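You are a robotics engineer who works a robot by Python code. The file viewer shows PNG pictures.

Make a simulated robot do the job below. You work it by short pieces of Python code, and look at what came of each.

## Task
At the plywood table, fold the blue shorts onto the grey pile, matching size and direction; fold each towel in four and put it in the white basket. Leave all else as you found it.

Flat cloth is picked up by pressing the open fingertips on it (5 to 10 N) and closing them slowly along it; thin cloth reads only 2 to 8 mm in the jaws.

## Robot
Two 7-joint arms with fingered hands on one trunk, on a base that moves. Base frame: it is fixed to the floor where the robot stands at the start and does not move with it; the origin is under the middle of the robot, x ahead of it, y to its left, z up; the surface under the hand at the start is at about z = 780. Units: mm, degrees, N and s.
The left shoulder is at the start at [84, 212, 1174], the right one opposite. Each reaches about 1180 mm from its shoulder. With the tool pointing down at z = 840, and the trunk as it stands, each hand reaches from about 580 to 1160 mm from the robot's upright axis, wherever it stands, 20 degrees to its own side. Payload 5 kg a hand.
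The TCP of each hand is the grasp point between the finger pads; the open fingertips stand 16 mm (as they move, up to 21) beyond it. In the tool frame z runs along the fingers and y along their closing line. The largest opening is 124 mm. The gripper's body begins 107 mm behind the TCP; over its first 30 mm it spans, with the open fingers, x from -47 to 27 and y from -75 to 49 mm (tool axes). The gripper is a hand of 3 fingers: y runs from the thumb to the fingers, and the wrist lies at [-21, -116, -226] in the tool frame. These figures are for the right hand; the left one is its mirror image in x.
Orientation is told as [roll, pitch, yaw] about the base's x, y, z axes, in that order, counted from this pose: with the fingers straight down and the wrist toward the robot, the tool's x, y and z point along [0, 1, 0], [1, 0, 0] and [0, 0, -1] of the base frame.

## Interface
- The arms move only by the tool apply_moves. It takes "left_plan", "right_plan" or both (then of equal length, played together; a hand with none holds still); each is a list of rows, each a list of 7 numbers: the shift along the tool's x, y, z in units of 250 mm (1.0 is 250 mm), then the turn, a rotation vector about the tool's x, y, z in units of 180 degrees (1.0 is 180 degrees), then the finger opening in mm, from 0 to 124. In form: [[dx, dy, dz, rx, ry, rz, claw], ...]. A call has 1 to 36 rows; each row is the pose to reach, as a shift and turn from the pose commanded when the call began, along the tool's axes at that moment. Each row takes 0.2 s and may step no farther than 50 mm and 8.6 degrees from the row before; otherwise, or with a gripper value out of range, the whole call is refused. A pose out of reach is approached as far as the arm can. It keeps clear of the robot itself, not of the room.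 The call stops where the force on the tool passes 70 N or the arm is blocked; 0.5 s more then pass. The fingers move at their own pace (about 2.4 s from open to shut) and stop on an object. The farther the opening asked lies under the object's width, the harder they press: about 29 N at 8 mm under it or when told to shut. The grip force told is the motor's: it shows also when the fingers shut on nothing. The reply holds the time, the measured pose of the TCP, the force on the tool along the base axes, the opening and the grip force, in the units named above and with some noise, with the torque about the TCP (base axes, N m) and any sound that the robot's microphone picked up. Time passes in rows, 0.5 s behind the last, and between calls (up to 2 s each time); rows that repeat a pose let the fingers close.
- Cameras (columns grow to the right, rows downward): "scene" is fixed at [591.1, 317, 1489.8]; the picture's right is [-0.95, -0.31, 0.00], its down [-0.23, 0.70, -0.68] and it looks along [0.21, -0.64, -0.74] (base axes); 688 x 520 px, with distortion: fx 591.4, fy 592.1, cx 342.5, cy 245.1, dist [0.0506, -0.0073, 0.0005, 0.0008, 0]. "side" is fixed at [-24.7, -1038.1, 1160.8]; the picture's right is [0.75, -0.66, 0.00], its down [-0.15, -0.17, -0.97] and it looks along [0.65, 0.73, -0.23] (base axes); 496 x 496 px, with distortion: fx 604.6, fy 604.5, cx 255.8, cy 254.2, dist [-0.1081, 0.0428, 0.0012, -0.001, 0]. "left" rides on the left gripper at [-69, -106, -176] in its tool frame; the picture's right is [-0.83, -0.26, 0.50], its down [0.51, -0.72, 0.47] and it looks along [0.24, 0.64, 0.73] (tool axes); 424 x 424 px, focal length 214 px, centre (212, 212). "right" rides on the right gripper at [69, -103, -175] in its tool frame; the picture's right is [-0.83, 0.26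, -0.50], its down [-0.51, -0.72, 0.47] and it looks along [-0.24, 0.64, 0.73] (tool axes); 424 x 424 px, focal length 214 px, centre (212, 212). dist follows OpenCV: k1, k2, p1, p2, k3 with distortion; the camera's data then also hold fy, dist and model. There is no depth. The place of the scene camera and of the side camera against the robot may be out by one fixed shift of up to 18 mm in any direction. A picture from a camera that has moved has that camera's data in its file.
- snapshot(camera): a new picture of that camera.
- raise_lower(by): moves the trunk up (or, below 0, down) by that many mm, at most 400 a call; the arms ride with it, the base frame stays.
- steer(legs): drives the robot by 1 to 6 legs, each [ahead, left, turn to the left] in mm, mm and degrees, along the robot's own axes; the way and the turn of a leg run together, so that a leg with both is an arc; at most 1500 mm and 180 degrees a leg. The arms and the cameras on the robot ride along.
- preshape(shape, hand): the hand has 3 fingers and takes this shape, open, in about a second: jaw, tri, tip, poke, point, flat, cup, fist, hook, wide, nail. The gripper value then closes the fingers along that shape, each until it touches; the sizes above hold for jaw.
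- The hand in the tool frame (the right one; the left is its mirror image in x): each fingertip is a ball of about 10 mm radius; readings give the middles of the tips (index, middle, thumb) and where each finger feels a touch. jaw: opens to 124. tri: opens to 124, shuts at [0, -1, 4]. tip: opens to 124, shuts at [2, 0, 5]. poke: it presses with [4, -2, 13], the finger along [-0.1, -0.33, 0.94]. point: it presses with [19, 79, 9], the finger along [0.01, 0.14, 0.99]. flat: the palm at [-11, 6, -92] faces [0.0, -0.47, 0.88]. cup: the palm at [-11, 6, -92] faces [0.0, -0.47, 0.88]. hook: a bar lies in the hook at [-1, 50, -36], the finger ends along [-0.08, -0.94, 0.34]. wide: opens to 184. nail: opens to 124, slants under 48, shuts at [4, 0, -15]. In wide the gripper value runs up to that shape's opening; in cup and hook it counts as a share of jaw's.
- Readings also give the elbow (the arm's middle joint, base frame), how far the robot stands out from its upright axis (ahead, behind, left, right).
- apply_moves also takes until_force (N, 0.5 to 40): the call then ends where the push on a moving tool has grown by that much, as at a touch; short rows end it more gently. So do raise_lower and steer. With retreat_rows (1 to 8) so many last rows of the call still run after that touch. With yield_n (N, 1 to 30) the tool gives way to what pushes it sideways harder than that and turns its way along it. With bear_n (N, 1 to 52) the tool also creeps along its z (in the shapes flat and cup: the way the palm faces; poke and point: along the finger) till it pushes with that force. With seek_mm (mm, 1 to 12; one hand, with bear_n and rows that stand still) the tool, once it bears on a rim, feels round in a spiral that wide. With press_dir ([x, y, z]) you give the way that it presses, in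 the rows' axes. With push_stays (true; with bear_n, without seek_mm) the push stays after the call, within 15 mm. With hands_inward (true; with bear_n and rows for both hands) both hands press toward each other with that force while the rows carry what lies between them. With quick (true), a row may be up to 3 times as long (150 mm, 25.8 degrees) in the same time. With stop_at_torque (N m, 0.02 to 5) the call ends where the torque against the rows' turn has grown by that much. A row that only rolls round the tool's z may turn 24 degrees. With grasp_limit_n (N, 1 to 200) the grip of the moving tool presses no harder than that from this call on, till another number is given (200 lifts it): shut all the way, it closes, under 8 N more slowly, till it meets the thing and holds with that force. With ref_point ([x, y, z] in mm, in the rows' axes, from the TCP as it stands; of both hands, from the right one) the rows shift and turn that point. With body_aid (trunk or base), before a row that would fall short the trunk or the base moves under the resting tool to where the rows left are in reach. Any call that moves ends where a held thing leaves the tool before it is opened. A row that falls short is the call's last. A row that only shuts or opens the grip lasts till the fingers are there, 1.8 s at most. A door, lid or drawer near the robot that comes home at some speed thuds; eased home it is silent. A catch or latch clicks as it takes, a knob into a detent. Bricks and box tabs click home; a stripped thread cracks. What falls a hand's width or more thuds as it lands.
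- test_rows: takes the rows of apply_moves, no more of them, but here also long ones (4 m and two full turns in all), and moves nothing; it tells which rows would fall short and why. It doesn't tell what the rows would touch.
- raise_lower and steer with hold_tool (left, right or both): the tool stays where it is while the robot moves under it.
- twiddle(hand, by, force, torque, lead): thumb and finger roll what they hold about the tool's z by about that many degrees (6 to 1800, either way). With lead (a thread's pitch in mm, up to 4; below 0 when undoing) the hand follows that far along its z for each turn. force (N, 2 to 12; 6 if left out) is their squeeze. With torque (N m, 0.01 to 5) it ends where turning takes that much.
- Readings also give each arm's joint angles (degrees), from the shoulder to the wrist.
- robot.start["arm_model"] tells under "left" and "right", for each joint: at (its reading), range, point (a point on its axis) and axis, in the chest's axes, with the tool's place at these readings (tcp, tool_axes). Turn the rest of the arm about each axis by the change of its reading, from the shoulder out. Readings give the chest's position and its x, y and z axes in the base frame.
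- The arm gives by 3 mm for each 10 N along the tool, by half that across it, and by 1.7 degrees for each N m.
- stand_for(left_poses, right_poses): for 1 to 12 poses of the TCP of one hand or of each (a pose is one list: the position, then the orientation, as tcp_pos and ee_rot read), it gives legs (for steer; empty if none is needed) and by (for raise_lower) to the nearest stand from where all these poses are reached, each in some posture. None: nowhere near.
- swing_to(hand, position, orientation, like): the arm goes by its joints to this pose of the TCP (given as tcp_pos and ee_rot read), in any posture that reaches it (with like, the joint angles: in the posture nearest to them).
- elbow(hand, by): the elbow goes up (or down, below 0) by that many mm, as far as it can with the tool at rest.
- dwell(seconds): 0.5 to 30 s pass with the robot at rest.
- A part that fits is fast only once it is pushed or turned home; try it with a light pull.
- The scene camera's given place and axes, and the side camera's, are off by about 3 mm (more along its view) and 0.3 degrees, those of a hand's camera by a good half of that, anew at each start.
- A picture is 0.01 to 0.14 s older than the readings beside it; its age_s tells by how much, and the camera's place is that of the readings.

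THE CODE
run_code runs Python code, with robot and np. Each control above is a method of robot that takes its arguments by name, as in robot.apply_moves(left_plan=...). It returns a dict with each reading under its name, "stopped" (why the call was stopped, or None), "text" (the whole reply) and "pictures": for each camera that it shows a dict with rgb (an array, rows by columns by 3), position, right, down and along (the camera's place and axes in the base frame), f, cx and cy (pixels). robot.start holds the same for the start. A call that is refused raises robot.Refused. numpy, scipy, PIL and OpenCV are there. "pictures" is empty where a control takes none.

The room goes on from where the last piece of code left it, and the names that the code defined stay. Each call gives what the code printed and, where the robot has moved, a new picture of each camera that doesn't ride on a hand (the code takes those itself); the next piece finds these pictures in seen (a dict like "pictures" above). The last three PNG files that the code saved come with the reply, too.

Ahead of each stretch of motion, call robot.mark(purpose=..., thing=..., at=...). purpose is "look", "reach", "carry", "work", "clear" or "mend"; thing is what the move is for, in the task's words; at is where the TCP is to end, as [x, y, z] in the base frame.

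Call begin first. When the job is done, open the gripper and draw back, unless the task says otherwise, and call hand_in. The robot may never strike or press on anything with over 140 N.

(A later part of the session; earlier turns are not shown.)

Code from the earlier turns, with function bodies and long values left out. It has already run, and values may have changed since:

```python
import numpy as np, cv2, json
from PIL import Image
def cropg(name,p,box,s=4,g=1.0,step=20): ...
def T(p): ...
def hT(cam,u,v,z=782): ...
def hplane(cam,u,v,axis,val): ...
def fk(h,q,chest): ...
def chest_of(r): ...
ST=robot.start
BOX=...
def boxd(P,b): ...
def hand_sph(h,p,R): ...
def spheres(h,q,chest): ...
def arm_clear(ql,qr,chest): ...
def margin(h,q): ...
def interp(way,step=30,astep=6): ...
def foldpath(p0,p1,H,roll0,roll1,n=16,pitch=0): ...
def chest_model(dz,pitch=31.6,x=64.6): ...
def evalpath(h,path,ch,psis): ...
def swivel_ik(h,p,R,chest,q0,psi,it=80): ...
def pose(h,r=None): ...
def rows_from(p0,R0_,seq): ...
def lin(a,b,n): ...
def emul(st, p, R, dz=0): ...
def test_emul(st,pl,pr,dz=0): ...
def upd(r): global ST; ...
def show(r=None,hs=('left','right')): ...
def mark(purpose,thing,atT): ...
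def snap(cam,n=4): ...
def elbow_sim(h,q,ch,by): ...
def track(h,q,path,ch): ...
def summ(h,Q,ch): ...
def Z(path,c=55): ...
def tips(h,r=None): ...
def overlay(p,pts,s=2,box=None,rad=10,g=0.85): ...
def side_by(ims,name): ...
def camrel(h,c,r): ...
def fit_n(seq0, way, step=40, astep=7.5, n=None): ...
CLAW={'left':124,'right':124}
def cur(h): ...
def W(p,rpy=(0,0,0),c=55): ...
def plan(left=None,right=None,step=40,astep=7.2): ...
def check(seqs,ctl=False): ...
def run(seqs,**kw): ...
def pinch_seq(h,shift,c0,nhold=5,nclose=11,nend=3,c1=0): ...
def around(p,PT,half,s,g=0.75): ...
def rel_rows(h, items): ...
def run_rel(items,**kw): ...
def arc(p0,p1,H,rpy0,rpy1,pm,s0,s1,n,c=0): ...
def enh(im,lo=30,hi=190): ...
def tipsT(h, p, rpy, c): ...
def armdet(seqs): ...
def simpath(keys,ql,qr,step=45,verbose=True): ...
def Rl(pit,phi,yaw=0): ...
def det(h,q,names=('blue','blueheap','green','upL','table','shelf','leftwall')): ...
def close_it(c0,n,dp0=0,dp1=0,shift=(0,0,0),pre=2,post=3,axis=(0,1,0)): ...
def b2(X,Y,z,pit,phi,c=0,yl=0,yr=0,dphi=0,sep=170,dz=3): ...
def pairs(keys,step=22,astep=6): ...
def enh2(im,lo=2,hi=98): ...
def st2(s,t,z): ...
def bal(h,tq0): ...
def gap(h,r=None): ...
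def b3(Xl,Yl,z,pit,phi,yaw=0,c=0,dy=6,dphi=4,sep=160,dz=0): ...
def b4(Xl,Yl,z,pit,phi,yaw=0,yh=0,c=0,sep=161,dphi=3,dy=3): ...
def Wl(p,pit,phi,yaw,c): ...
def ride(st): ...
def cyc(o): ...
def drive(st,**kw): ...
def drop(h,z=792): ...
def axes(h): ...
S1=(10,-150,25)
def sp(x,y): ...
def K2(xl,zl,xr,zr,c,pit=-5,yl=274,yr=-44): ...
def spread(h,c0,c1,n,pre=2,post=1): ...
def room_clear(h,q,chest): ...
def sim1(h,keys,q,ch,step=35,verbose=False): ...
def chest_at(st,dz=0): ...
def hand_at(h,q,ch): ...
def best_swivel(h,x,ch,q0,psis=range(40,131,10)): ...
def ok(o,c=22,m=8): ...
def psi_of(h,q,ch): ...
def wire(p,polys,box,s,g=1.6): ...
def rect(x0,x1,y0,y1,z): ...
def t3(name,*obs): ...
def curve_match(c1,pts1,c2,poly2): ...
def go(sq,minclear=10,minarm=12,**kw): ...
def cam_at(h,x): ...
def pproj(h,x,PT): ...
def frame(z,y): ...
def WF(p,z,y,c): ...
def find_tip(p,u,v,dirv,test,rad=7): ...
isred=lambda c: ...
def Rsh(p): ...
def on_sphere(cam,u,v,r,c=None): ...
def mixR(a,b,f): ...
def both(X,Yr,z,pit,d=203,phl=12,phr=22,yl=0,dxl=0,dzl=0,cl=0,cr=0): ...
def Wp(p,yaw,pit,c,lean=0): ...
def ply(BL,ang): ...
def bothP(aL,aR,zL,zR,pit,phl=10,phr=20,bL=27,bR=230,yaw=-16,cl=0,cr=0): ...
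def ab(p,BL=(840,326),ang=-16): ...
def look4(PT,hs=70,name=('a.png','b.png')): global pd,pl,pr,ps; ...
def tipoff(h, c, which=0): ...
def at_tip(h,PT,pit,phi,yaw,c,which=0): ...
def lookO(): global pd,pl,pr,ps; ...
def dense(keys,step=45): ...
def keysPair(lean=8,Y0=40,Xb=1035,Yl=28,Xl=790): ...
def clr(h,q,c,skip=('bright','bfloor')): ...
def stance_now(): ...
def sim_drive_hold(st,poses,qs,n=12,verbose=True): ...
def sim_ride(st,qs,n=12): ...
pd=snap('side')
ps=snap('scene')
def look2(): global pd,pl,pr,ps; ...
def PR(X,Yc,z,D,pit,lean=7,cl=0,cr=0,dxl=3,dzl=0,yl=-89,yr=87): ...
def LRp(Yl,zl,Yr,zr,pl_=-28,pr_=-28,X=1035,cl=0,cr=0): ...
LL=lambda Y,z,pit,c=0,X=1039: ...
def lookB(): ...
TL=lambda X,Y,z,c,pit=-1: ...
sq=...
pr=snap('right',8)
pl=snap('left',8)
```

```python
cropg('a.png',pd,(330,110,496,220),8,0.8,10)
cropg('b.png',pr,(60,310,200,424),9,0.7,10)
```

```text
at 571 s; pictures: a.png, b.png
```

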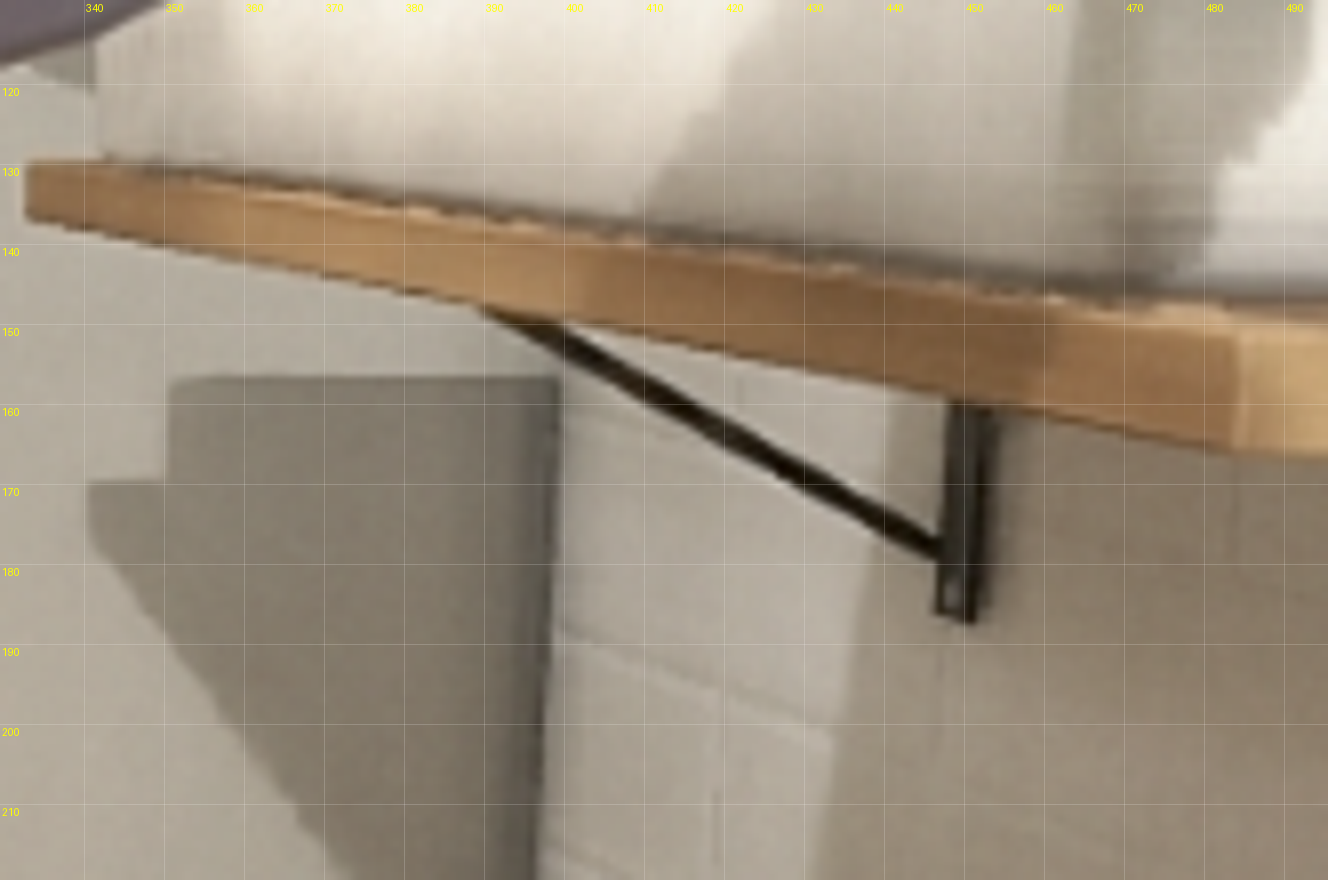

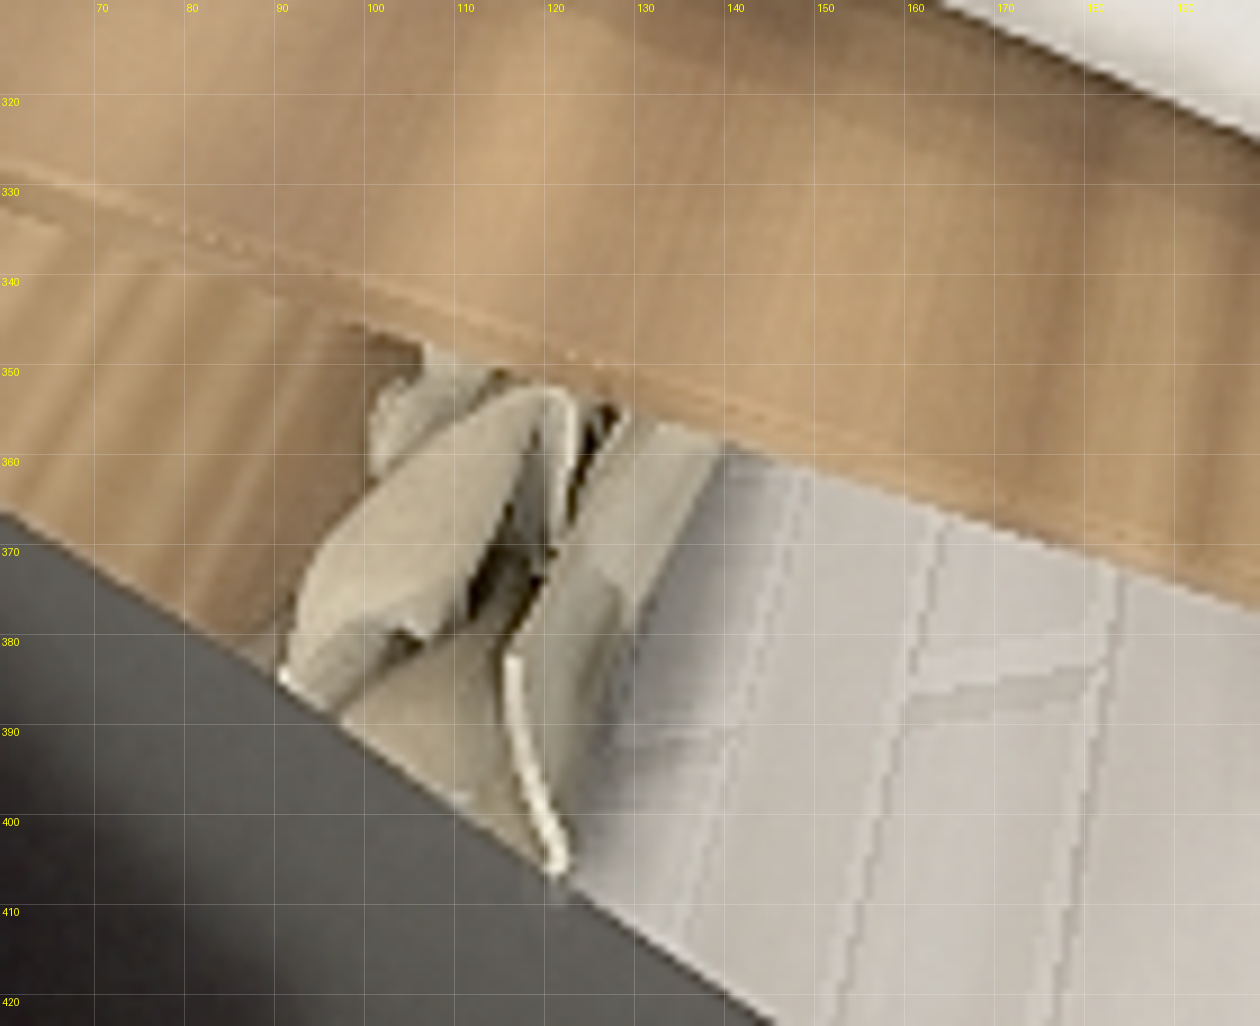

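```python
print('shelf right end',hT(pr,17,317,1131),hT(pr,217,377,1131))
print('far bracket',hplane(pd,449,187,0,1175),hplane(pd,447,179,0,1175))
print('shelf front corner from side',hplane(pd,483.5,150,0,908),hplane(pd,333,130,0,908))
```

```text
shelf right end [ 901.8 -238.6 1131. ] [1169.4 -233.7 1131. ]
far bracket [1175.   445.1 1003. ] [1175.   458.9 1020. ]
shelf front corner from side [ 908.  -225.7 1131.4] [ 908.   496.1 1129.9]
at 571 s; pictures: none, as the robot has not moved
```

```python
BOX['shelf']=([902,-240,1114],[1180,506,1133])
BOX['br1']=([1110,-205,1000],[1180,-165,1114]); BOX['br2']=([1050,-205,1048],[1110,-165,1114]); BOX['br3']=([980,-205,1080],[1050,-165,1114])
ch=chest_of(ST)
keysD=[(cur('left'),cur('right')),
 (Wl((900,50,1285),-15,4,-85,60),Wl((890,-215,1290),-14,-5,80,50)),
 (Wl((815,10,1230),-18,2,-72,60),Wl((810,-230,1220),-16,-3,65,55)),
 (Wl((800,10,1050),-18,0,-50,60),Wl((800,-225,1040),-18,0,40,55)),
 (Wl((835,40,900),-16,-4,-25,60),Wl((850,-200,900),-18,3,10,55))]
QL,QR=simpath(keysD,ST['left_joint angles'],ST['right_joint angles'],step=35)
for st in [S1,(10,-150,12),(10,-130,5)]:
  for by in (0,-60,-110):
    ql=elbow_sim('left',QL[-1],ch,by) if by else QL[-1]
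    print(st,by); q,c=sim_drive_hold(st,{'left':keysD[-1][0],'right':keysD[-1][1]},{'left':ql,'right':QR[-1]})
```

```text
L 0 margin 6 ('upL', 53) at 11 end q [117.  69. -99. 136.  29. -53.  75.] el [ 575.  568. 1152.]
 R 0 margin 15 ('shelf', 54) at 12 end q [ 78.  45. -53. 127.  29. -69.  49.] el [ 426. -602.  943.]
 arms 136 keys [0, 3, 6, 11, 15]
    [1000.   90. 1258.] [ 669.  467. 1265.] ('backwall', 107) [ 652. -430. 1238.] ('backwall', 108) [126.  16. -47.  53. 105. -96. -53.]
    [ 900.   50. 1285.] [ 627.  512. 1269.] ('bfront', 124) [ 589. -541. 1173.] ('bright', 138) [118.  31. -42.  85. 109. -91. -32.]
    [ 815.   10. 1230.] [ 582.  555. 1255.] ('upL', 82) [ 501. -620. 1115.] ('bright', 114) [107.  45. -40. 108. 103. -79. -13.]
    [ 800.   10. 1050.] [ 556.  580. 1209.] ('upL', 53) [ 405. -659. 1041.] ('shelf', 57) [ 90.  55. -46. 127.  73. -60.  14.]
    [835.  40. 900.] [ 575.  568. 1152.] ('upL', 69) [ 426. -602.  943.] ('shelf', 96) [ 78.  45. -53. 127.  29. -69.  49.]
(10, -150, 25) 0
  drive left ('upL', -1, np.float64(0.67)) mg 11 q [ 126.   22. -107.   89.   70.  -24.   35.] el [ 349.  400. 1197.]
  drive right ('shelf', 96, np.float64(0.08)) mg 17 q [ 67.  70. -40. 121.  28. -66.  67.] el [ 480. -658. 1042.]
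  arms 162
(10, -150, 25) -60
  drive left ('upL', 4, np.float64(0.42)) mg 11 q [109.  23. -83.  89.  64. -40.  22.] el [ 333.  404. 1079.]
  drive right ('shelf', 96, np.float64(0.08)) mg 17 q [ 67.  70. -40. 121.  28. -66.  67.] el [ 480. -658. 1042.]
  arms 162
(10, -150, 25) -110
  drive left ('upL', 39, np.float64(0.33)) mg 11 q [ 99.  21. -69.  89.  60. -49.  15.] el [ 326.  383. 1010.]
  drive right ('shelf', 96, np.float64(0.08)) mg 17 q [ 67.  70. -40. 121.  28. -66.  67.] el [ 480. -658. 1042.]
  arms 162
(10, -150, 12) 0
  drive left ('upL', -2, np.float64(0.75)) mg 10 q [ 125.   40. -105.   98.   61.  -28.   42.] el [ 368.  429. 1186.]
  drive right ('shelf', 96, np.float64(0.08)) mg 17 q [ 78.  50. -47. 115.  26. -70.  55.] el [ 458. -631.  965.]
  arms 162
(10, -150, 12) -60
  drive left ('upL', -1, np.float64(0.75)) mg 10 q [107.  41. -81.  98.  60. -41.  29.] el [ 353.  430. 1082.]
  drive right ('shelf', 96, np.float64(0.08)) mg 17 q [ 78.  50. -47. 115.  26. -70.  55.] el [ 458. -631.  965.]
  arms 162
(10, -150, 12) -110
  drive left ('upL', 30, np.float64(0.42)) mg 10 q [ 95.  38. -65.  98.  57. -49.  22.] el [ 345.  412. 1014.]
  drive right ('shelf', 96, np.float64(0.08)) mg 17 q [ 78.  50. -47. 115.  26. -70.  55.] el [ 458. -631.  965.]
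  arms 162
(10, -130, 5) 0
  drive left ('upL', -2, np.float64(0.83)) mg 10 q [ 123.   49. -104.  103.   55.  -31.   47.] el [ 385.  450. 1178.]
  drive right ('shelf', 96, np.float64(0.08)) mg 18 q [ 81.  42. -50. 111.  26. -69.  51.] el [ 436. -612.  952.]
  arms 162
(10, -130, 5) -60
  drive left ('upL', -3, np.float64(0.83)) mg 10 q [105.  49. -79. 103.  56. -41.  34.] el [ 372.  451. 1084.]
  drive right ('shelf', 96, np.float64(0.08)) mg 18 q [ 81.  42. -50. 111.  26. -69.  51.] el [ 436. -612.  952.]
  arms 162
(10, -130, 5) -110
  drive left ('upL', 26, np.float64(0.5)) mg 10 q [ 93.  46. -63. 103.  55. -49.  27.] el [ 363.  435. 1020.]
  drive right ('shelf', 96, np.float64(0.08)) mg 18 q [ 81.  42. -50. 111.  26. -69.  51.] el [ 436. -612.  952.]
  arms 162
at 571 s; pictures: none, as the robot has not moved
```

```python
mark('reach','beige towel',(900,-150,900))
r=upd(robot.preshape(shape='jaw',hand='left')); CLAW['left']=r['left_grip_width']; print(r['left_shape'],CLAW['left'])
keysD[-1]=(Wl((835,40,900),-16,-4,-25,60),Wl((870,-185,895),-20,3,8,55))
sq=plan(left=[k[0] for k in keysD[1:]],right=[k[1] for k in keysD[1:]],step=42)
r=go(sq,minclear=25,minarm=20)
look2()
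PB=(1110,-170,810)
im=Image.new('RGB',(1600,800)); im.paste(around(pr,PB,60,8,0.8).resize((800,800)),(0,0)); im.paste(around(ps,PB,55,8,0.8).resize((800,800)),(800,0)); im.save('a.png')
```

```text
jaw 110.6
left 18 err 0 margin 6 ('upL', 53) at 11 end q [116.  70. -99. 137.  29. -53.  75.] el [ 574.  568. 1151.]
right 18 err 0 margin 16 ('shelf', 47) at 13 end q [ 77.  41. -53. 125.  24. -70.  50.] el [ 441. -582.  926.]
arms 137
t 576.1 stopped None base [137.4, -109.2, -45.8] chest [180.2, -160.0, 1185.7]
  left T [833.5  40.9 901.1] rpy [ -3.9 -15.9 -25.1] F [0.4 0.1 0.8] w 59.9 g 0.0 el [ 572.  569. 1148.] q [115.  70. -97. 137.  30. -54.  74.] ('upL', 66)
  right T [ 869.7 -184.   895.5] rpy [  3.4 -20.    7.8] F [ 0.  -0.7  0.4] w 54.0 g 0.0 el [ 440. -577.  919.] q [ 76.  41. -52. 125.  24. -70.  50.] ('shelf', 95)
  extra {"left joints allow a turn about the tool's z of": [40.0, -100.0], "right joints allow a turn about the tool's z of": [60.0, -230.0]}
at 576 s; pictures: scene, side, b.png, a.png
```

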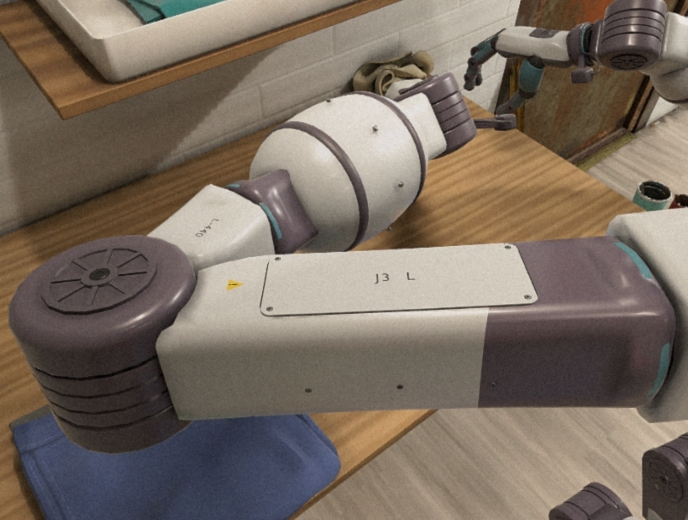

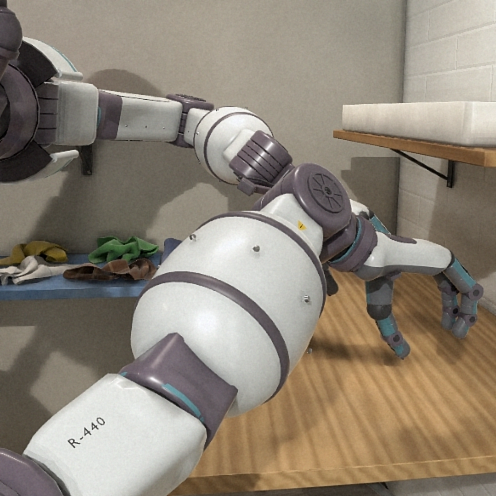

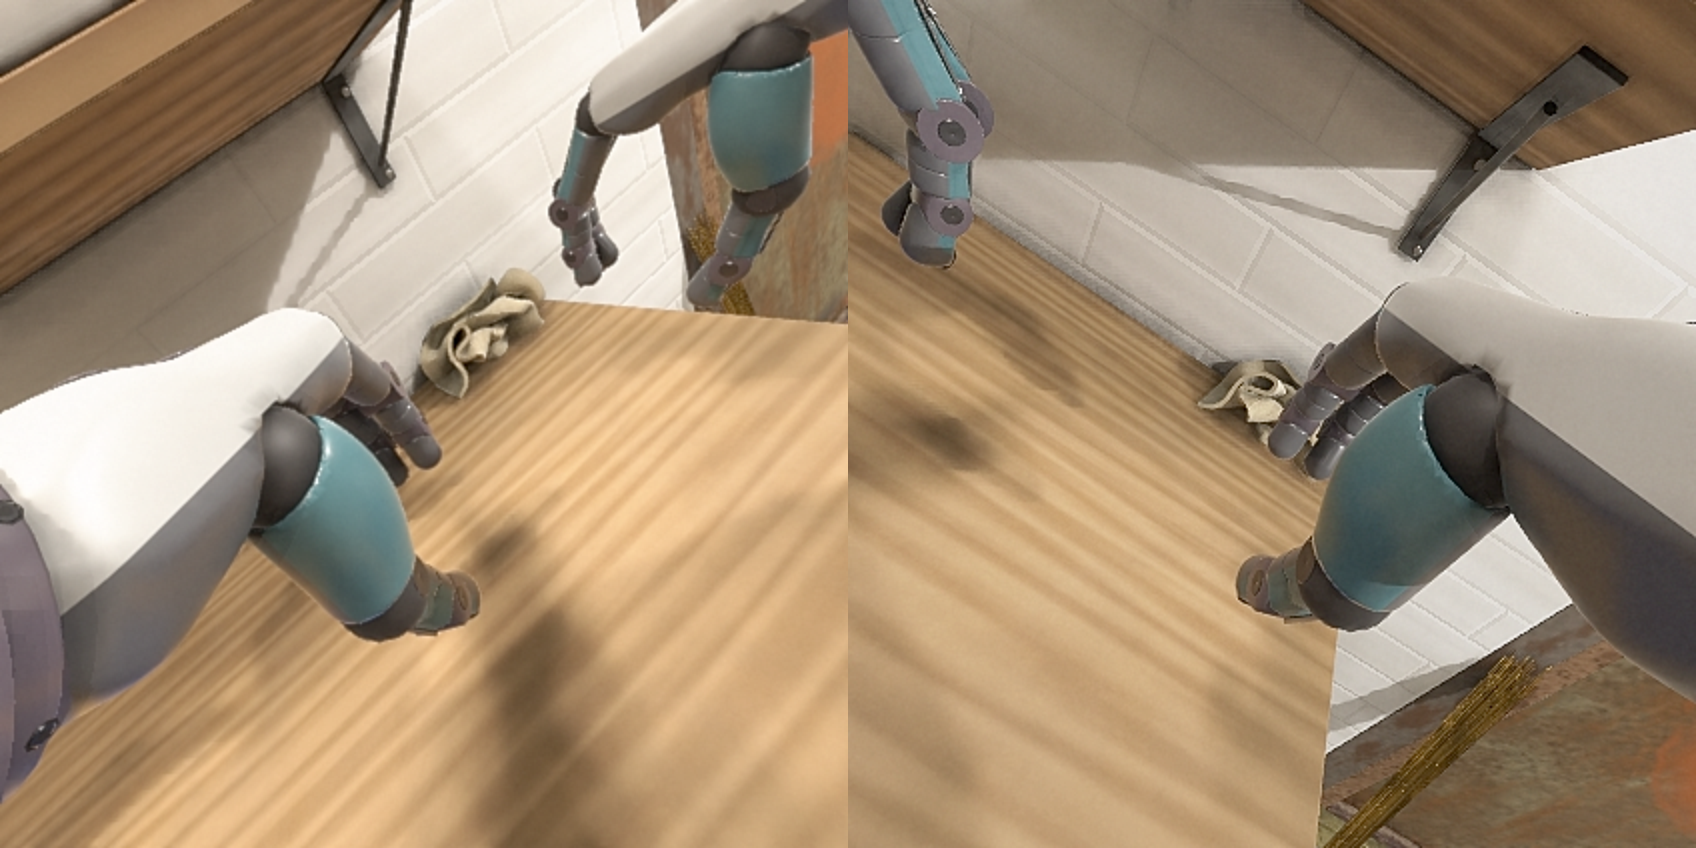

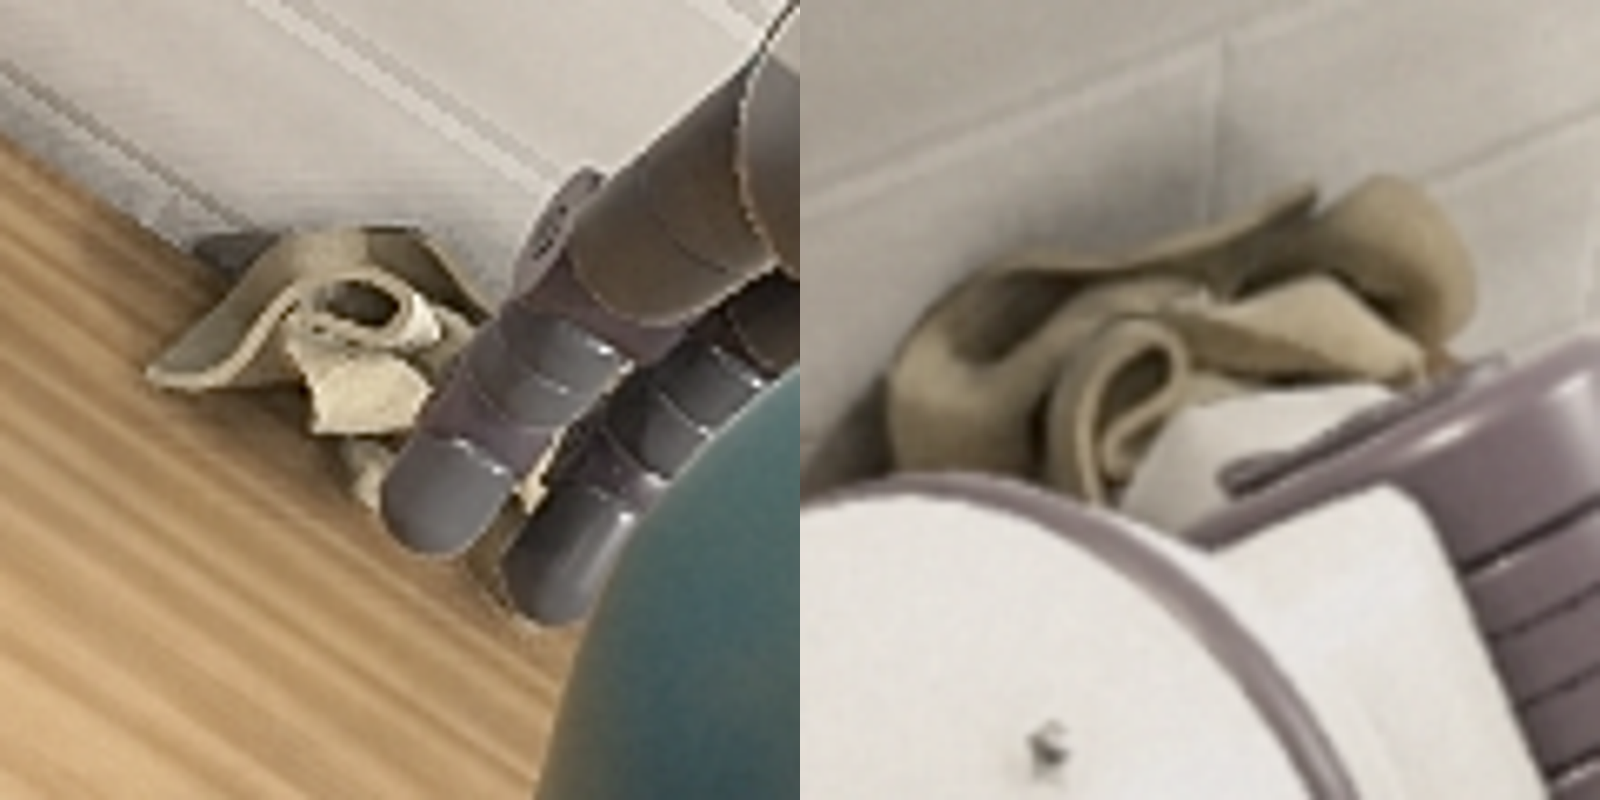

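```python
pr=snap('right',10); pl=snap('left',10)
cropg('a.png',pl,(195,125,285,210),14,0.8,10); cropg('b.png',pr,(165,170,245,245),15,0.8,10)
```

```text
at 576 s; pictures: a.png, b.png
```

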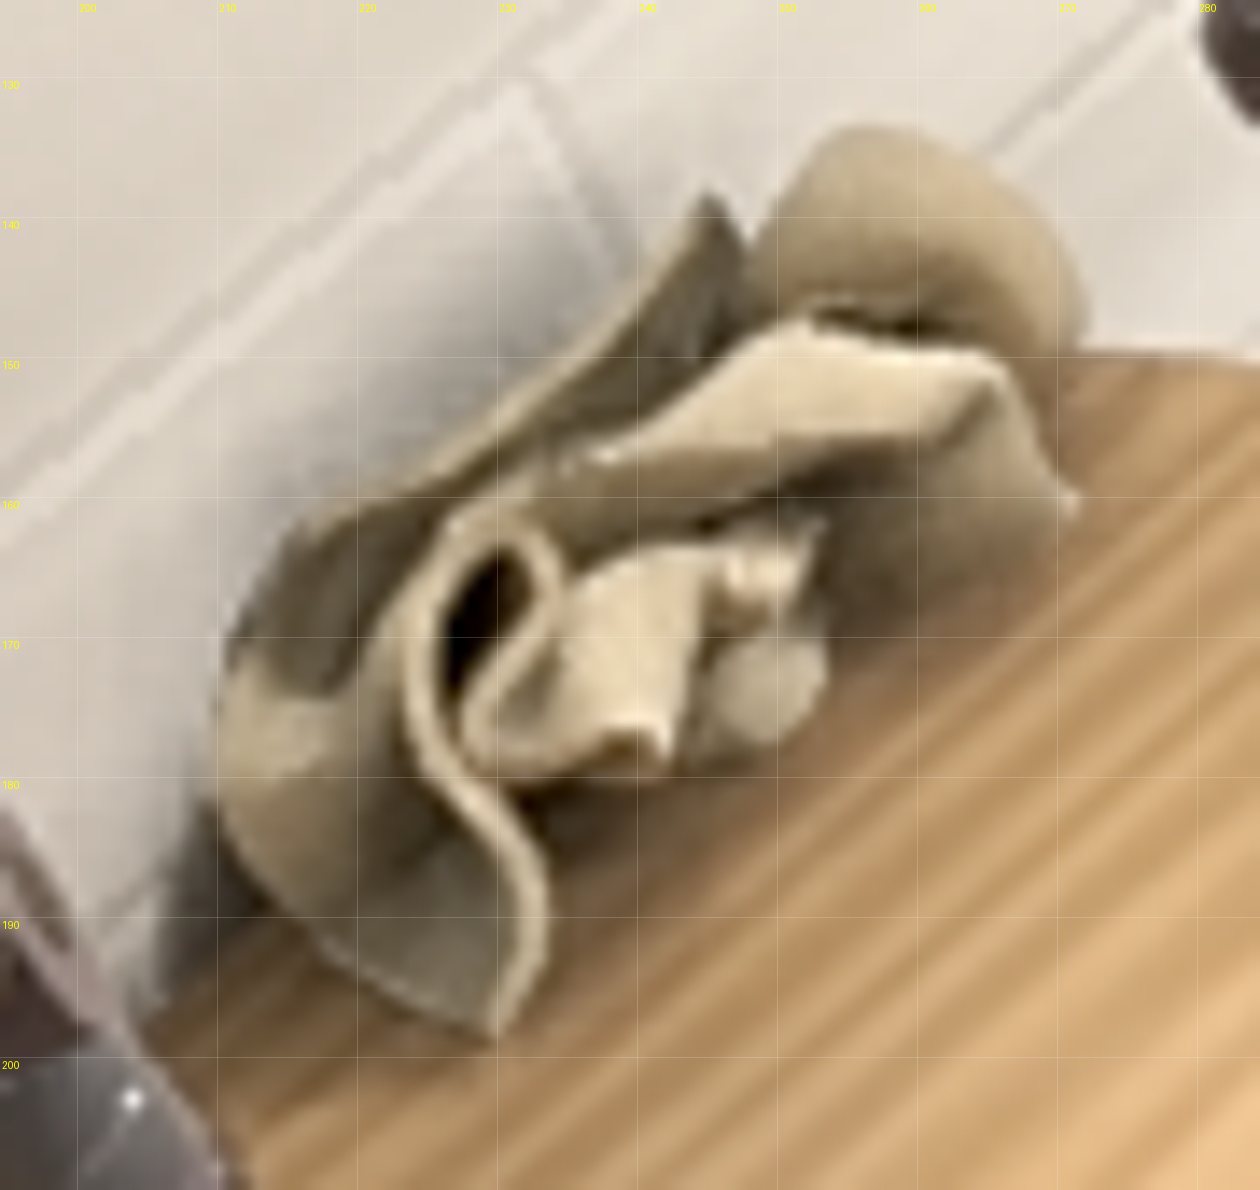

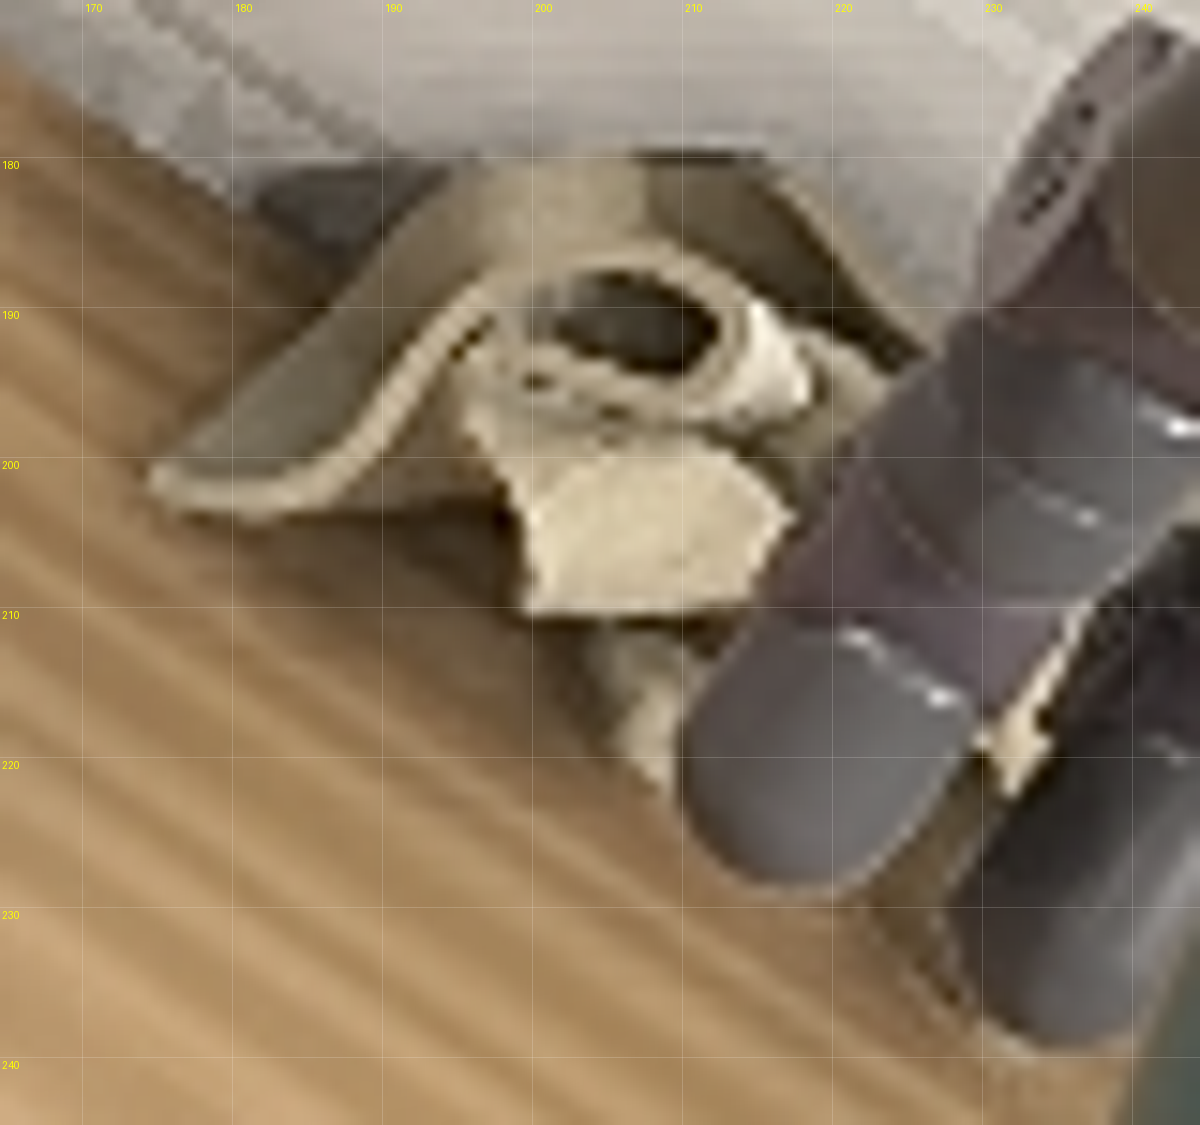

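```python
A_=t3('A',(pl,230,198),(pr,174.5,201.5))
B_=t3('B',(pl,242,179),(pr,199.5,210))
t3('hem bend',(pl,233,189),(pr,185,202))
t3('loop top',(pl,230.5,161),(pr,212,189))
t3('S bend',(pl,228,176),(pr,196,194))
t3('other hem wall',(pl,210.5,176),(pr,199,180))
t3('other hem 2',(pl,216,162),(pr,215,180))
t3('B side edge',(pl,245,164),(pr,217,204))
```

```text
A [1085.  -96.  777.] [[np.float64(-1.1), np.float64(-1.4)], [np.float64(-1.3), np.float64(1.7)]]
B [1088. -149.  791.] [[np.float64(-1.0), np.float64(-1.2)], [np.float64(-1.1), np.float64(1.5)]]
hem bend [1087. -115.  789.] [[np.float64(-1.1), np.float64(-1.4)], [np.float64(-1.2), np.float64(1.6)]]
loop top [1091. -147.  846.] [[np.float64(-0.8), np.float64(-1.2)], [np.float64(-1.0), np.float64(1.3)]]
S bend [1097. -125.  816.] [[np.float64(-0.4), np.float64(-0.6)], [np.float64(-0.5), np.float64(0.7)]]
other hem wall [1164. -111.  815.] [[np.float64(-0.6), np.float64(-0.8)], [np.float64(-0.7), np.float64(0.9)]]
other hem 2 [1158. -142.  838.] [[np.float64(-0.8), np.float64(-1.1)], [np.float64(-1.0), np.float64(1.2)]]
B side edge [1081. -171.  825.] [[np.float64(-1.7), np.float64(-2.7)], [np.float64(-2.4), np.float64(2.9)]]
at 576 s; pictures: none, as the robot has not moved
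```

```python
ch=chest_of(ST)
print('A left frame',hT(pl,230,198,783),'right frame',hT(pr,174.5,201.5,783))
for by in (-130,-170,-210):
  q=elbow_sim('left',ST['left_joint angles'],ch,by); print(by,clr('left',q,ch),q.round())
  for pit,phi,yaw in ((-15,0,-40),(-25,0,-35)):
    Q=sim1('left',[cur('left'),Wl((960,-30,860),-20,0,yaw,10),Wl((1085,-100,835),pit,phi,yaw,0),Wl((1095,-106,800),pit,phi,yaw,0),Wl((1005,-35,800),pit,phi,yaw,0),Wl((1020,-50,802),-2,0,-20,55)],q,ch)
    print('     arms',min(arm_clear(a,np.array(ST['right_joint angles']),ch) for a in Q),[clr('left',x,ch)[1] for x in Q])
```

```text
A left frame [1067.9  -90.3  783. ] right frame [1083.2  -96.8  783. ]
-130 ('upL', 61) [ 72.  65. -49. 137.  34. -63.  56.]
  left 0 margin 7 ('shelf', 18) at 6 end q [ 86.  38. -59.  99.  38. -71.  43.] el [673. 381. 960.] [0, 4, 8, 10, 13, 15]
     arms 53 [61, 80, 84, 59, 40, 23, 18, 20, 23, 40, 37, 55, 55, 58, 39, 22]
  left 0 margin 7 ('pile', 20) at 11 end q [ 84.  37. -57.  99.  37. -72.  42.] el [670. 377. 951.] [0, 4, 8, 10, 13, 16]
     arms 53 [61, 82, 79, 65, 48, 39, 37, 39, 37, 32, 28, 20, 20, 24, 29, 35, 22]
-170 ('pile', 68) [ 64.  61. -39. 137.  34. -67.  51.]
  left 0 margin 7 ('shelf', 18) at 6 end q [ 81.  35. -51.  99.  35. -74.  39.] el [661. 365. 927.] [0, 4, 8, 10, 13, 15]
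     arms 53 [68, 55, 45, 38, 34, 23, 18, 20, 23, 40, 37, 26, 21, 23, 18, 22]
  left 0 margin 7 ('pile', -11) at 12 end q [ 79.  34. -49.  99.  34. -75.  38.] el [657. 360. 918.] [0, 4, 8, 10, 13, 16]
     arms 53 [68, 52, 40, 31, 24, 16, 10, 7, 13, 10, 9, -8, -11, -9, -5, 1, 20]
-210 ('pile', 27) [ 58.  56. -31. 137.  34. -70.  45.]
  left 0 margin 7 ('pile', -8) at 14 end q [ 77.  32. -45.  99.  32. -77.  35.] el [650. 348. 900.] [0, 4, 8, 10, 13, 15]
     arms 53 [27, 17, 9, 4, 2, 0, 2, 13, 23, 34, 34, 9, -5, -6, -8, 11]
  left 0 margin 7 ('pile', -37) at 12 end q [ 76.  31. -43.  99.  31. -78.  33.] el [646. 342. 891.] [0, 4, 8, 10, 13, 16]
     arms 53 [27, 14, 4, -3, -8, -14, -18, -13, 2, 4, 6, -22, -37, -36, -34, -19, 10]
at 576 s; pictures: none, as the robot has not moved
```

```python
mark('reach','beige towel',(1060,-85,828))
r=upd(robot.elbow(hand='left',by=-115)); show(r,('left',))
sq=plan(left=[Wl((930,-15,850),-22,0,-36,25),Wl((1055,-82,828),-18,0,-40,4)],step=35)
r=go(sq,minclear=20,minarm=20)
look2()
cropg('a.png',pl,(170,150,310,290),9,0.8,10); cropg('c.png',pr,(120,130,260,250),10,0.8,10)
print(T(tips('left')))
```

```text
t 578.2 stopped None base [137.4, -109.2, -45.8] chest [180.9, -159.7, 1186.9]
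  left T [834.   40.6 901.3] rpy [ -4.3 -15.8 -25. ] F [0.8 0.3 1. ] w 59.9 g 0.0 el [ 545.  562. 1035.] q [ 77.  66. -54. 136.  34. -62.  58.] ('upL', 58)
left 10 err 0 margin 10 ('shelf', 37) at 8 end q [ 89.  42. -65.  96.  45. -43.  28.] el [672. 409. 988.]
arms 93
t 580.8 stopped None base [137.4, -109.2, -45.8] chest [180.6, -159.5, 1185.9]
  left T [1054.9  -81.8  828.5] rpy [  0.  -18.  -39.8] F [0.3 0.2 0.7] w 4.8 g 0.1 el [672. 409. 987.] q [ 89.  42. -65.  96.  44. -43.  28.] ('shelf', 39)
  extra {"left joints allow a turn about the tool's z of": [180.0, -110.0]}
[[1056.8  -94.   827.3]
 [1073.4  -76.1  828.1]
 [1049.1  -78.4  824.2]]
at 581 s; pictures: scene, side, b.png, a.png, c.png
```

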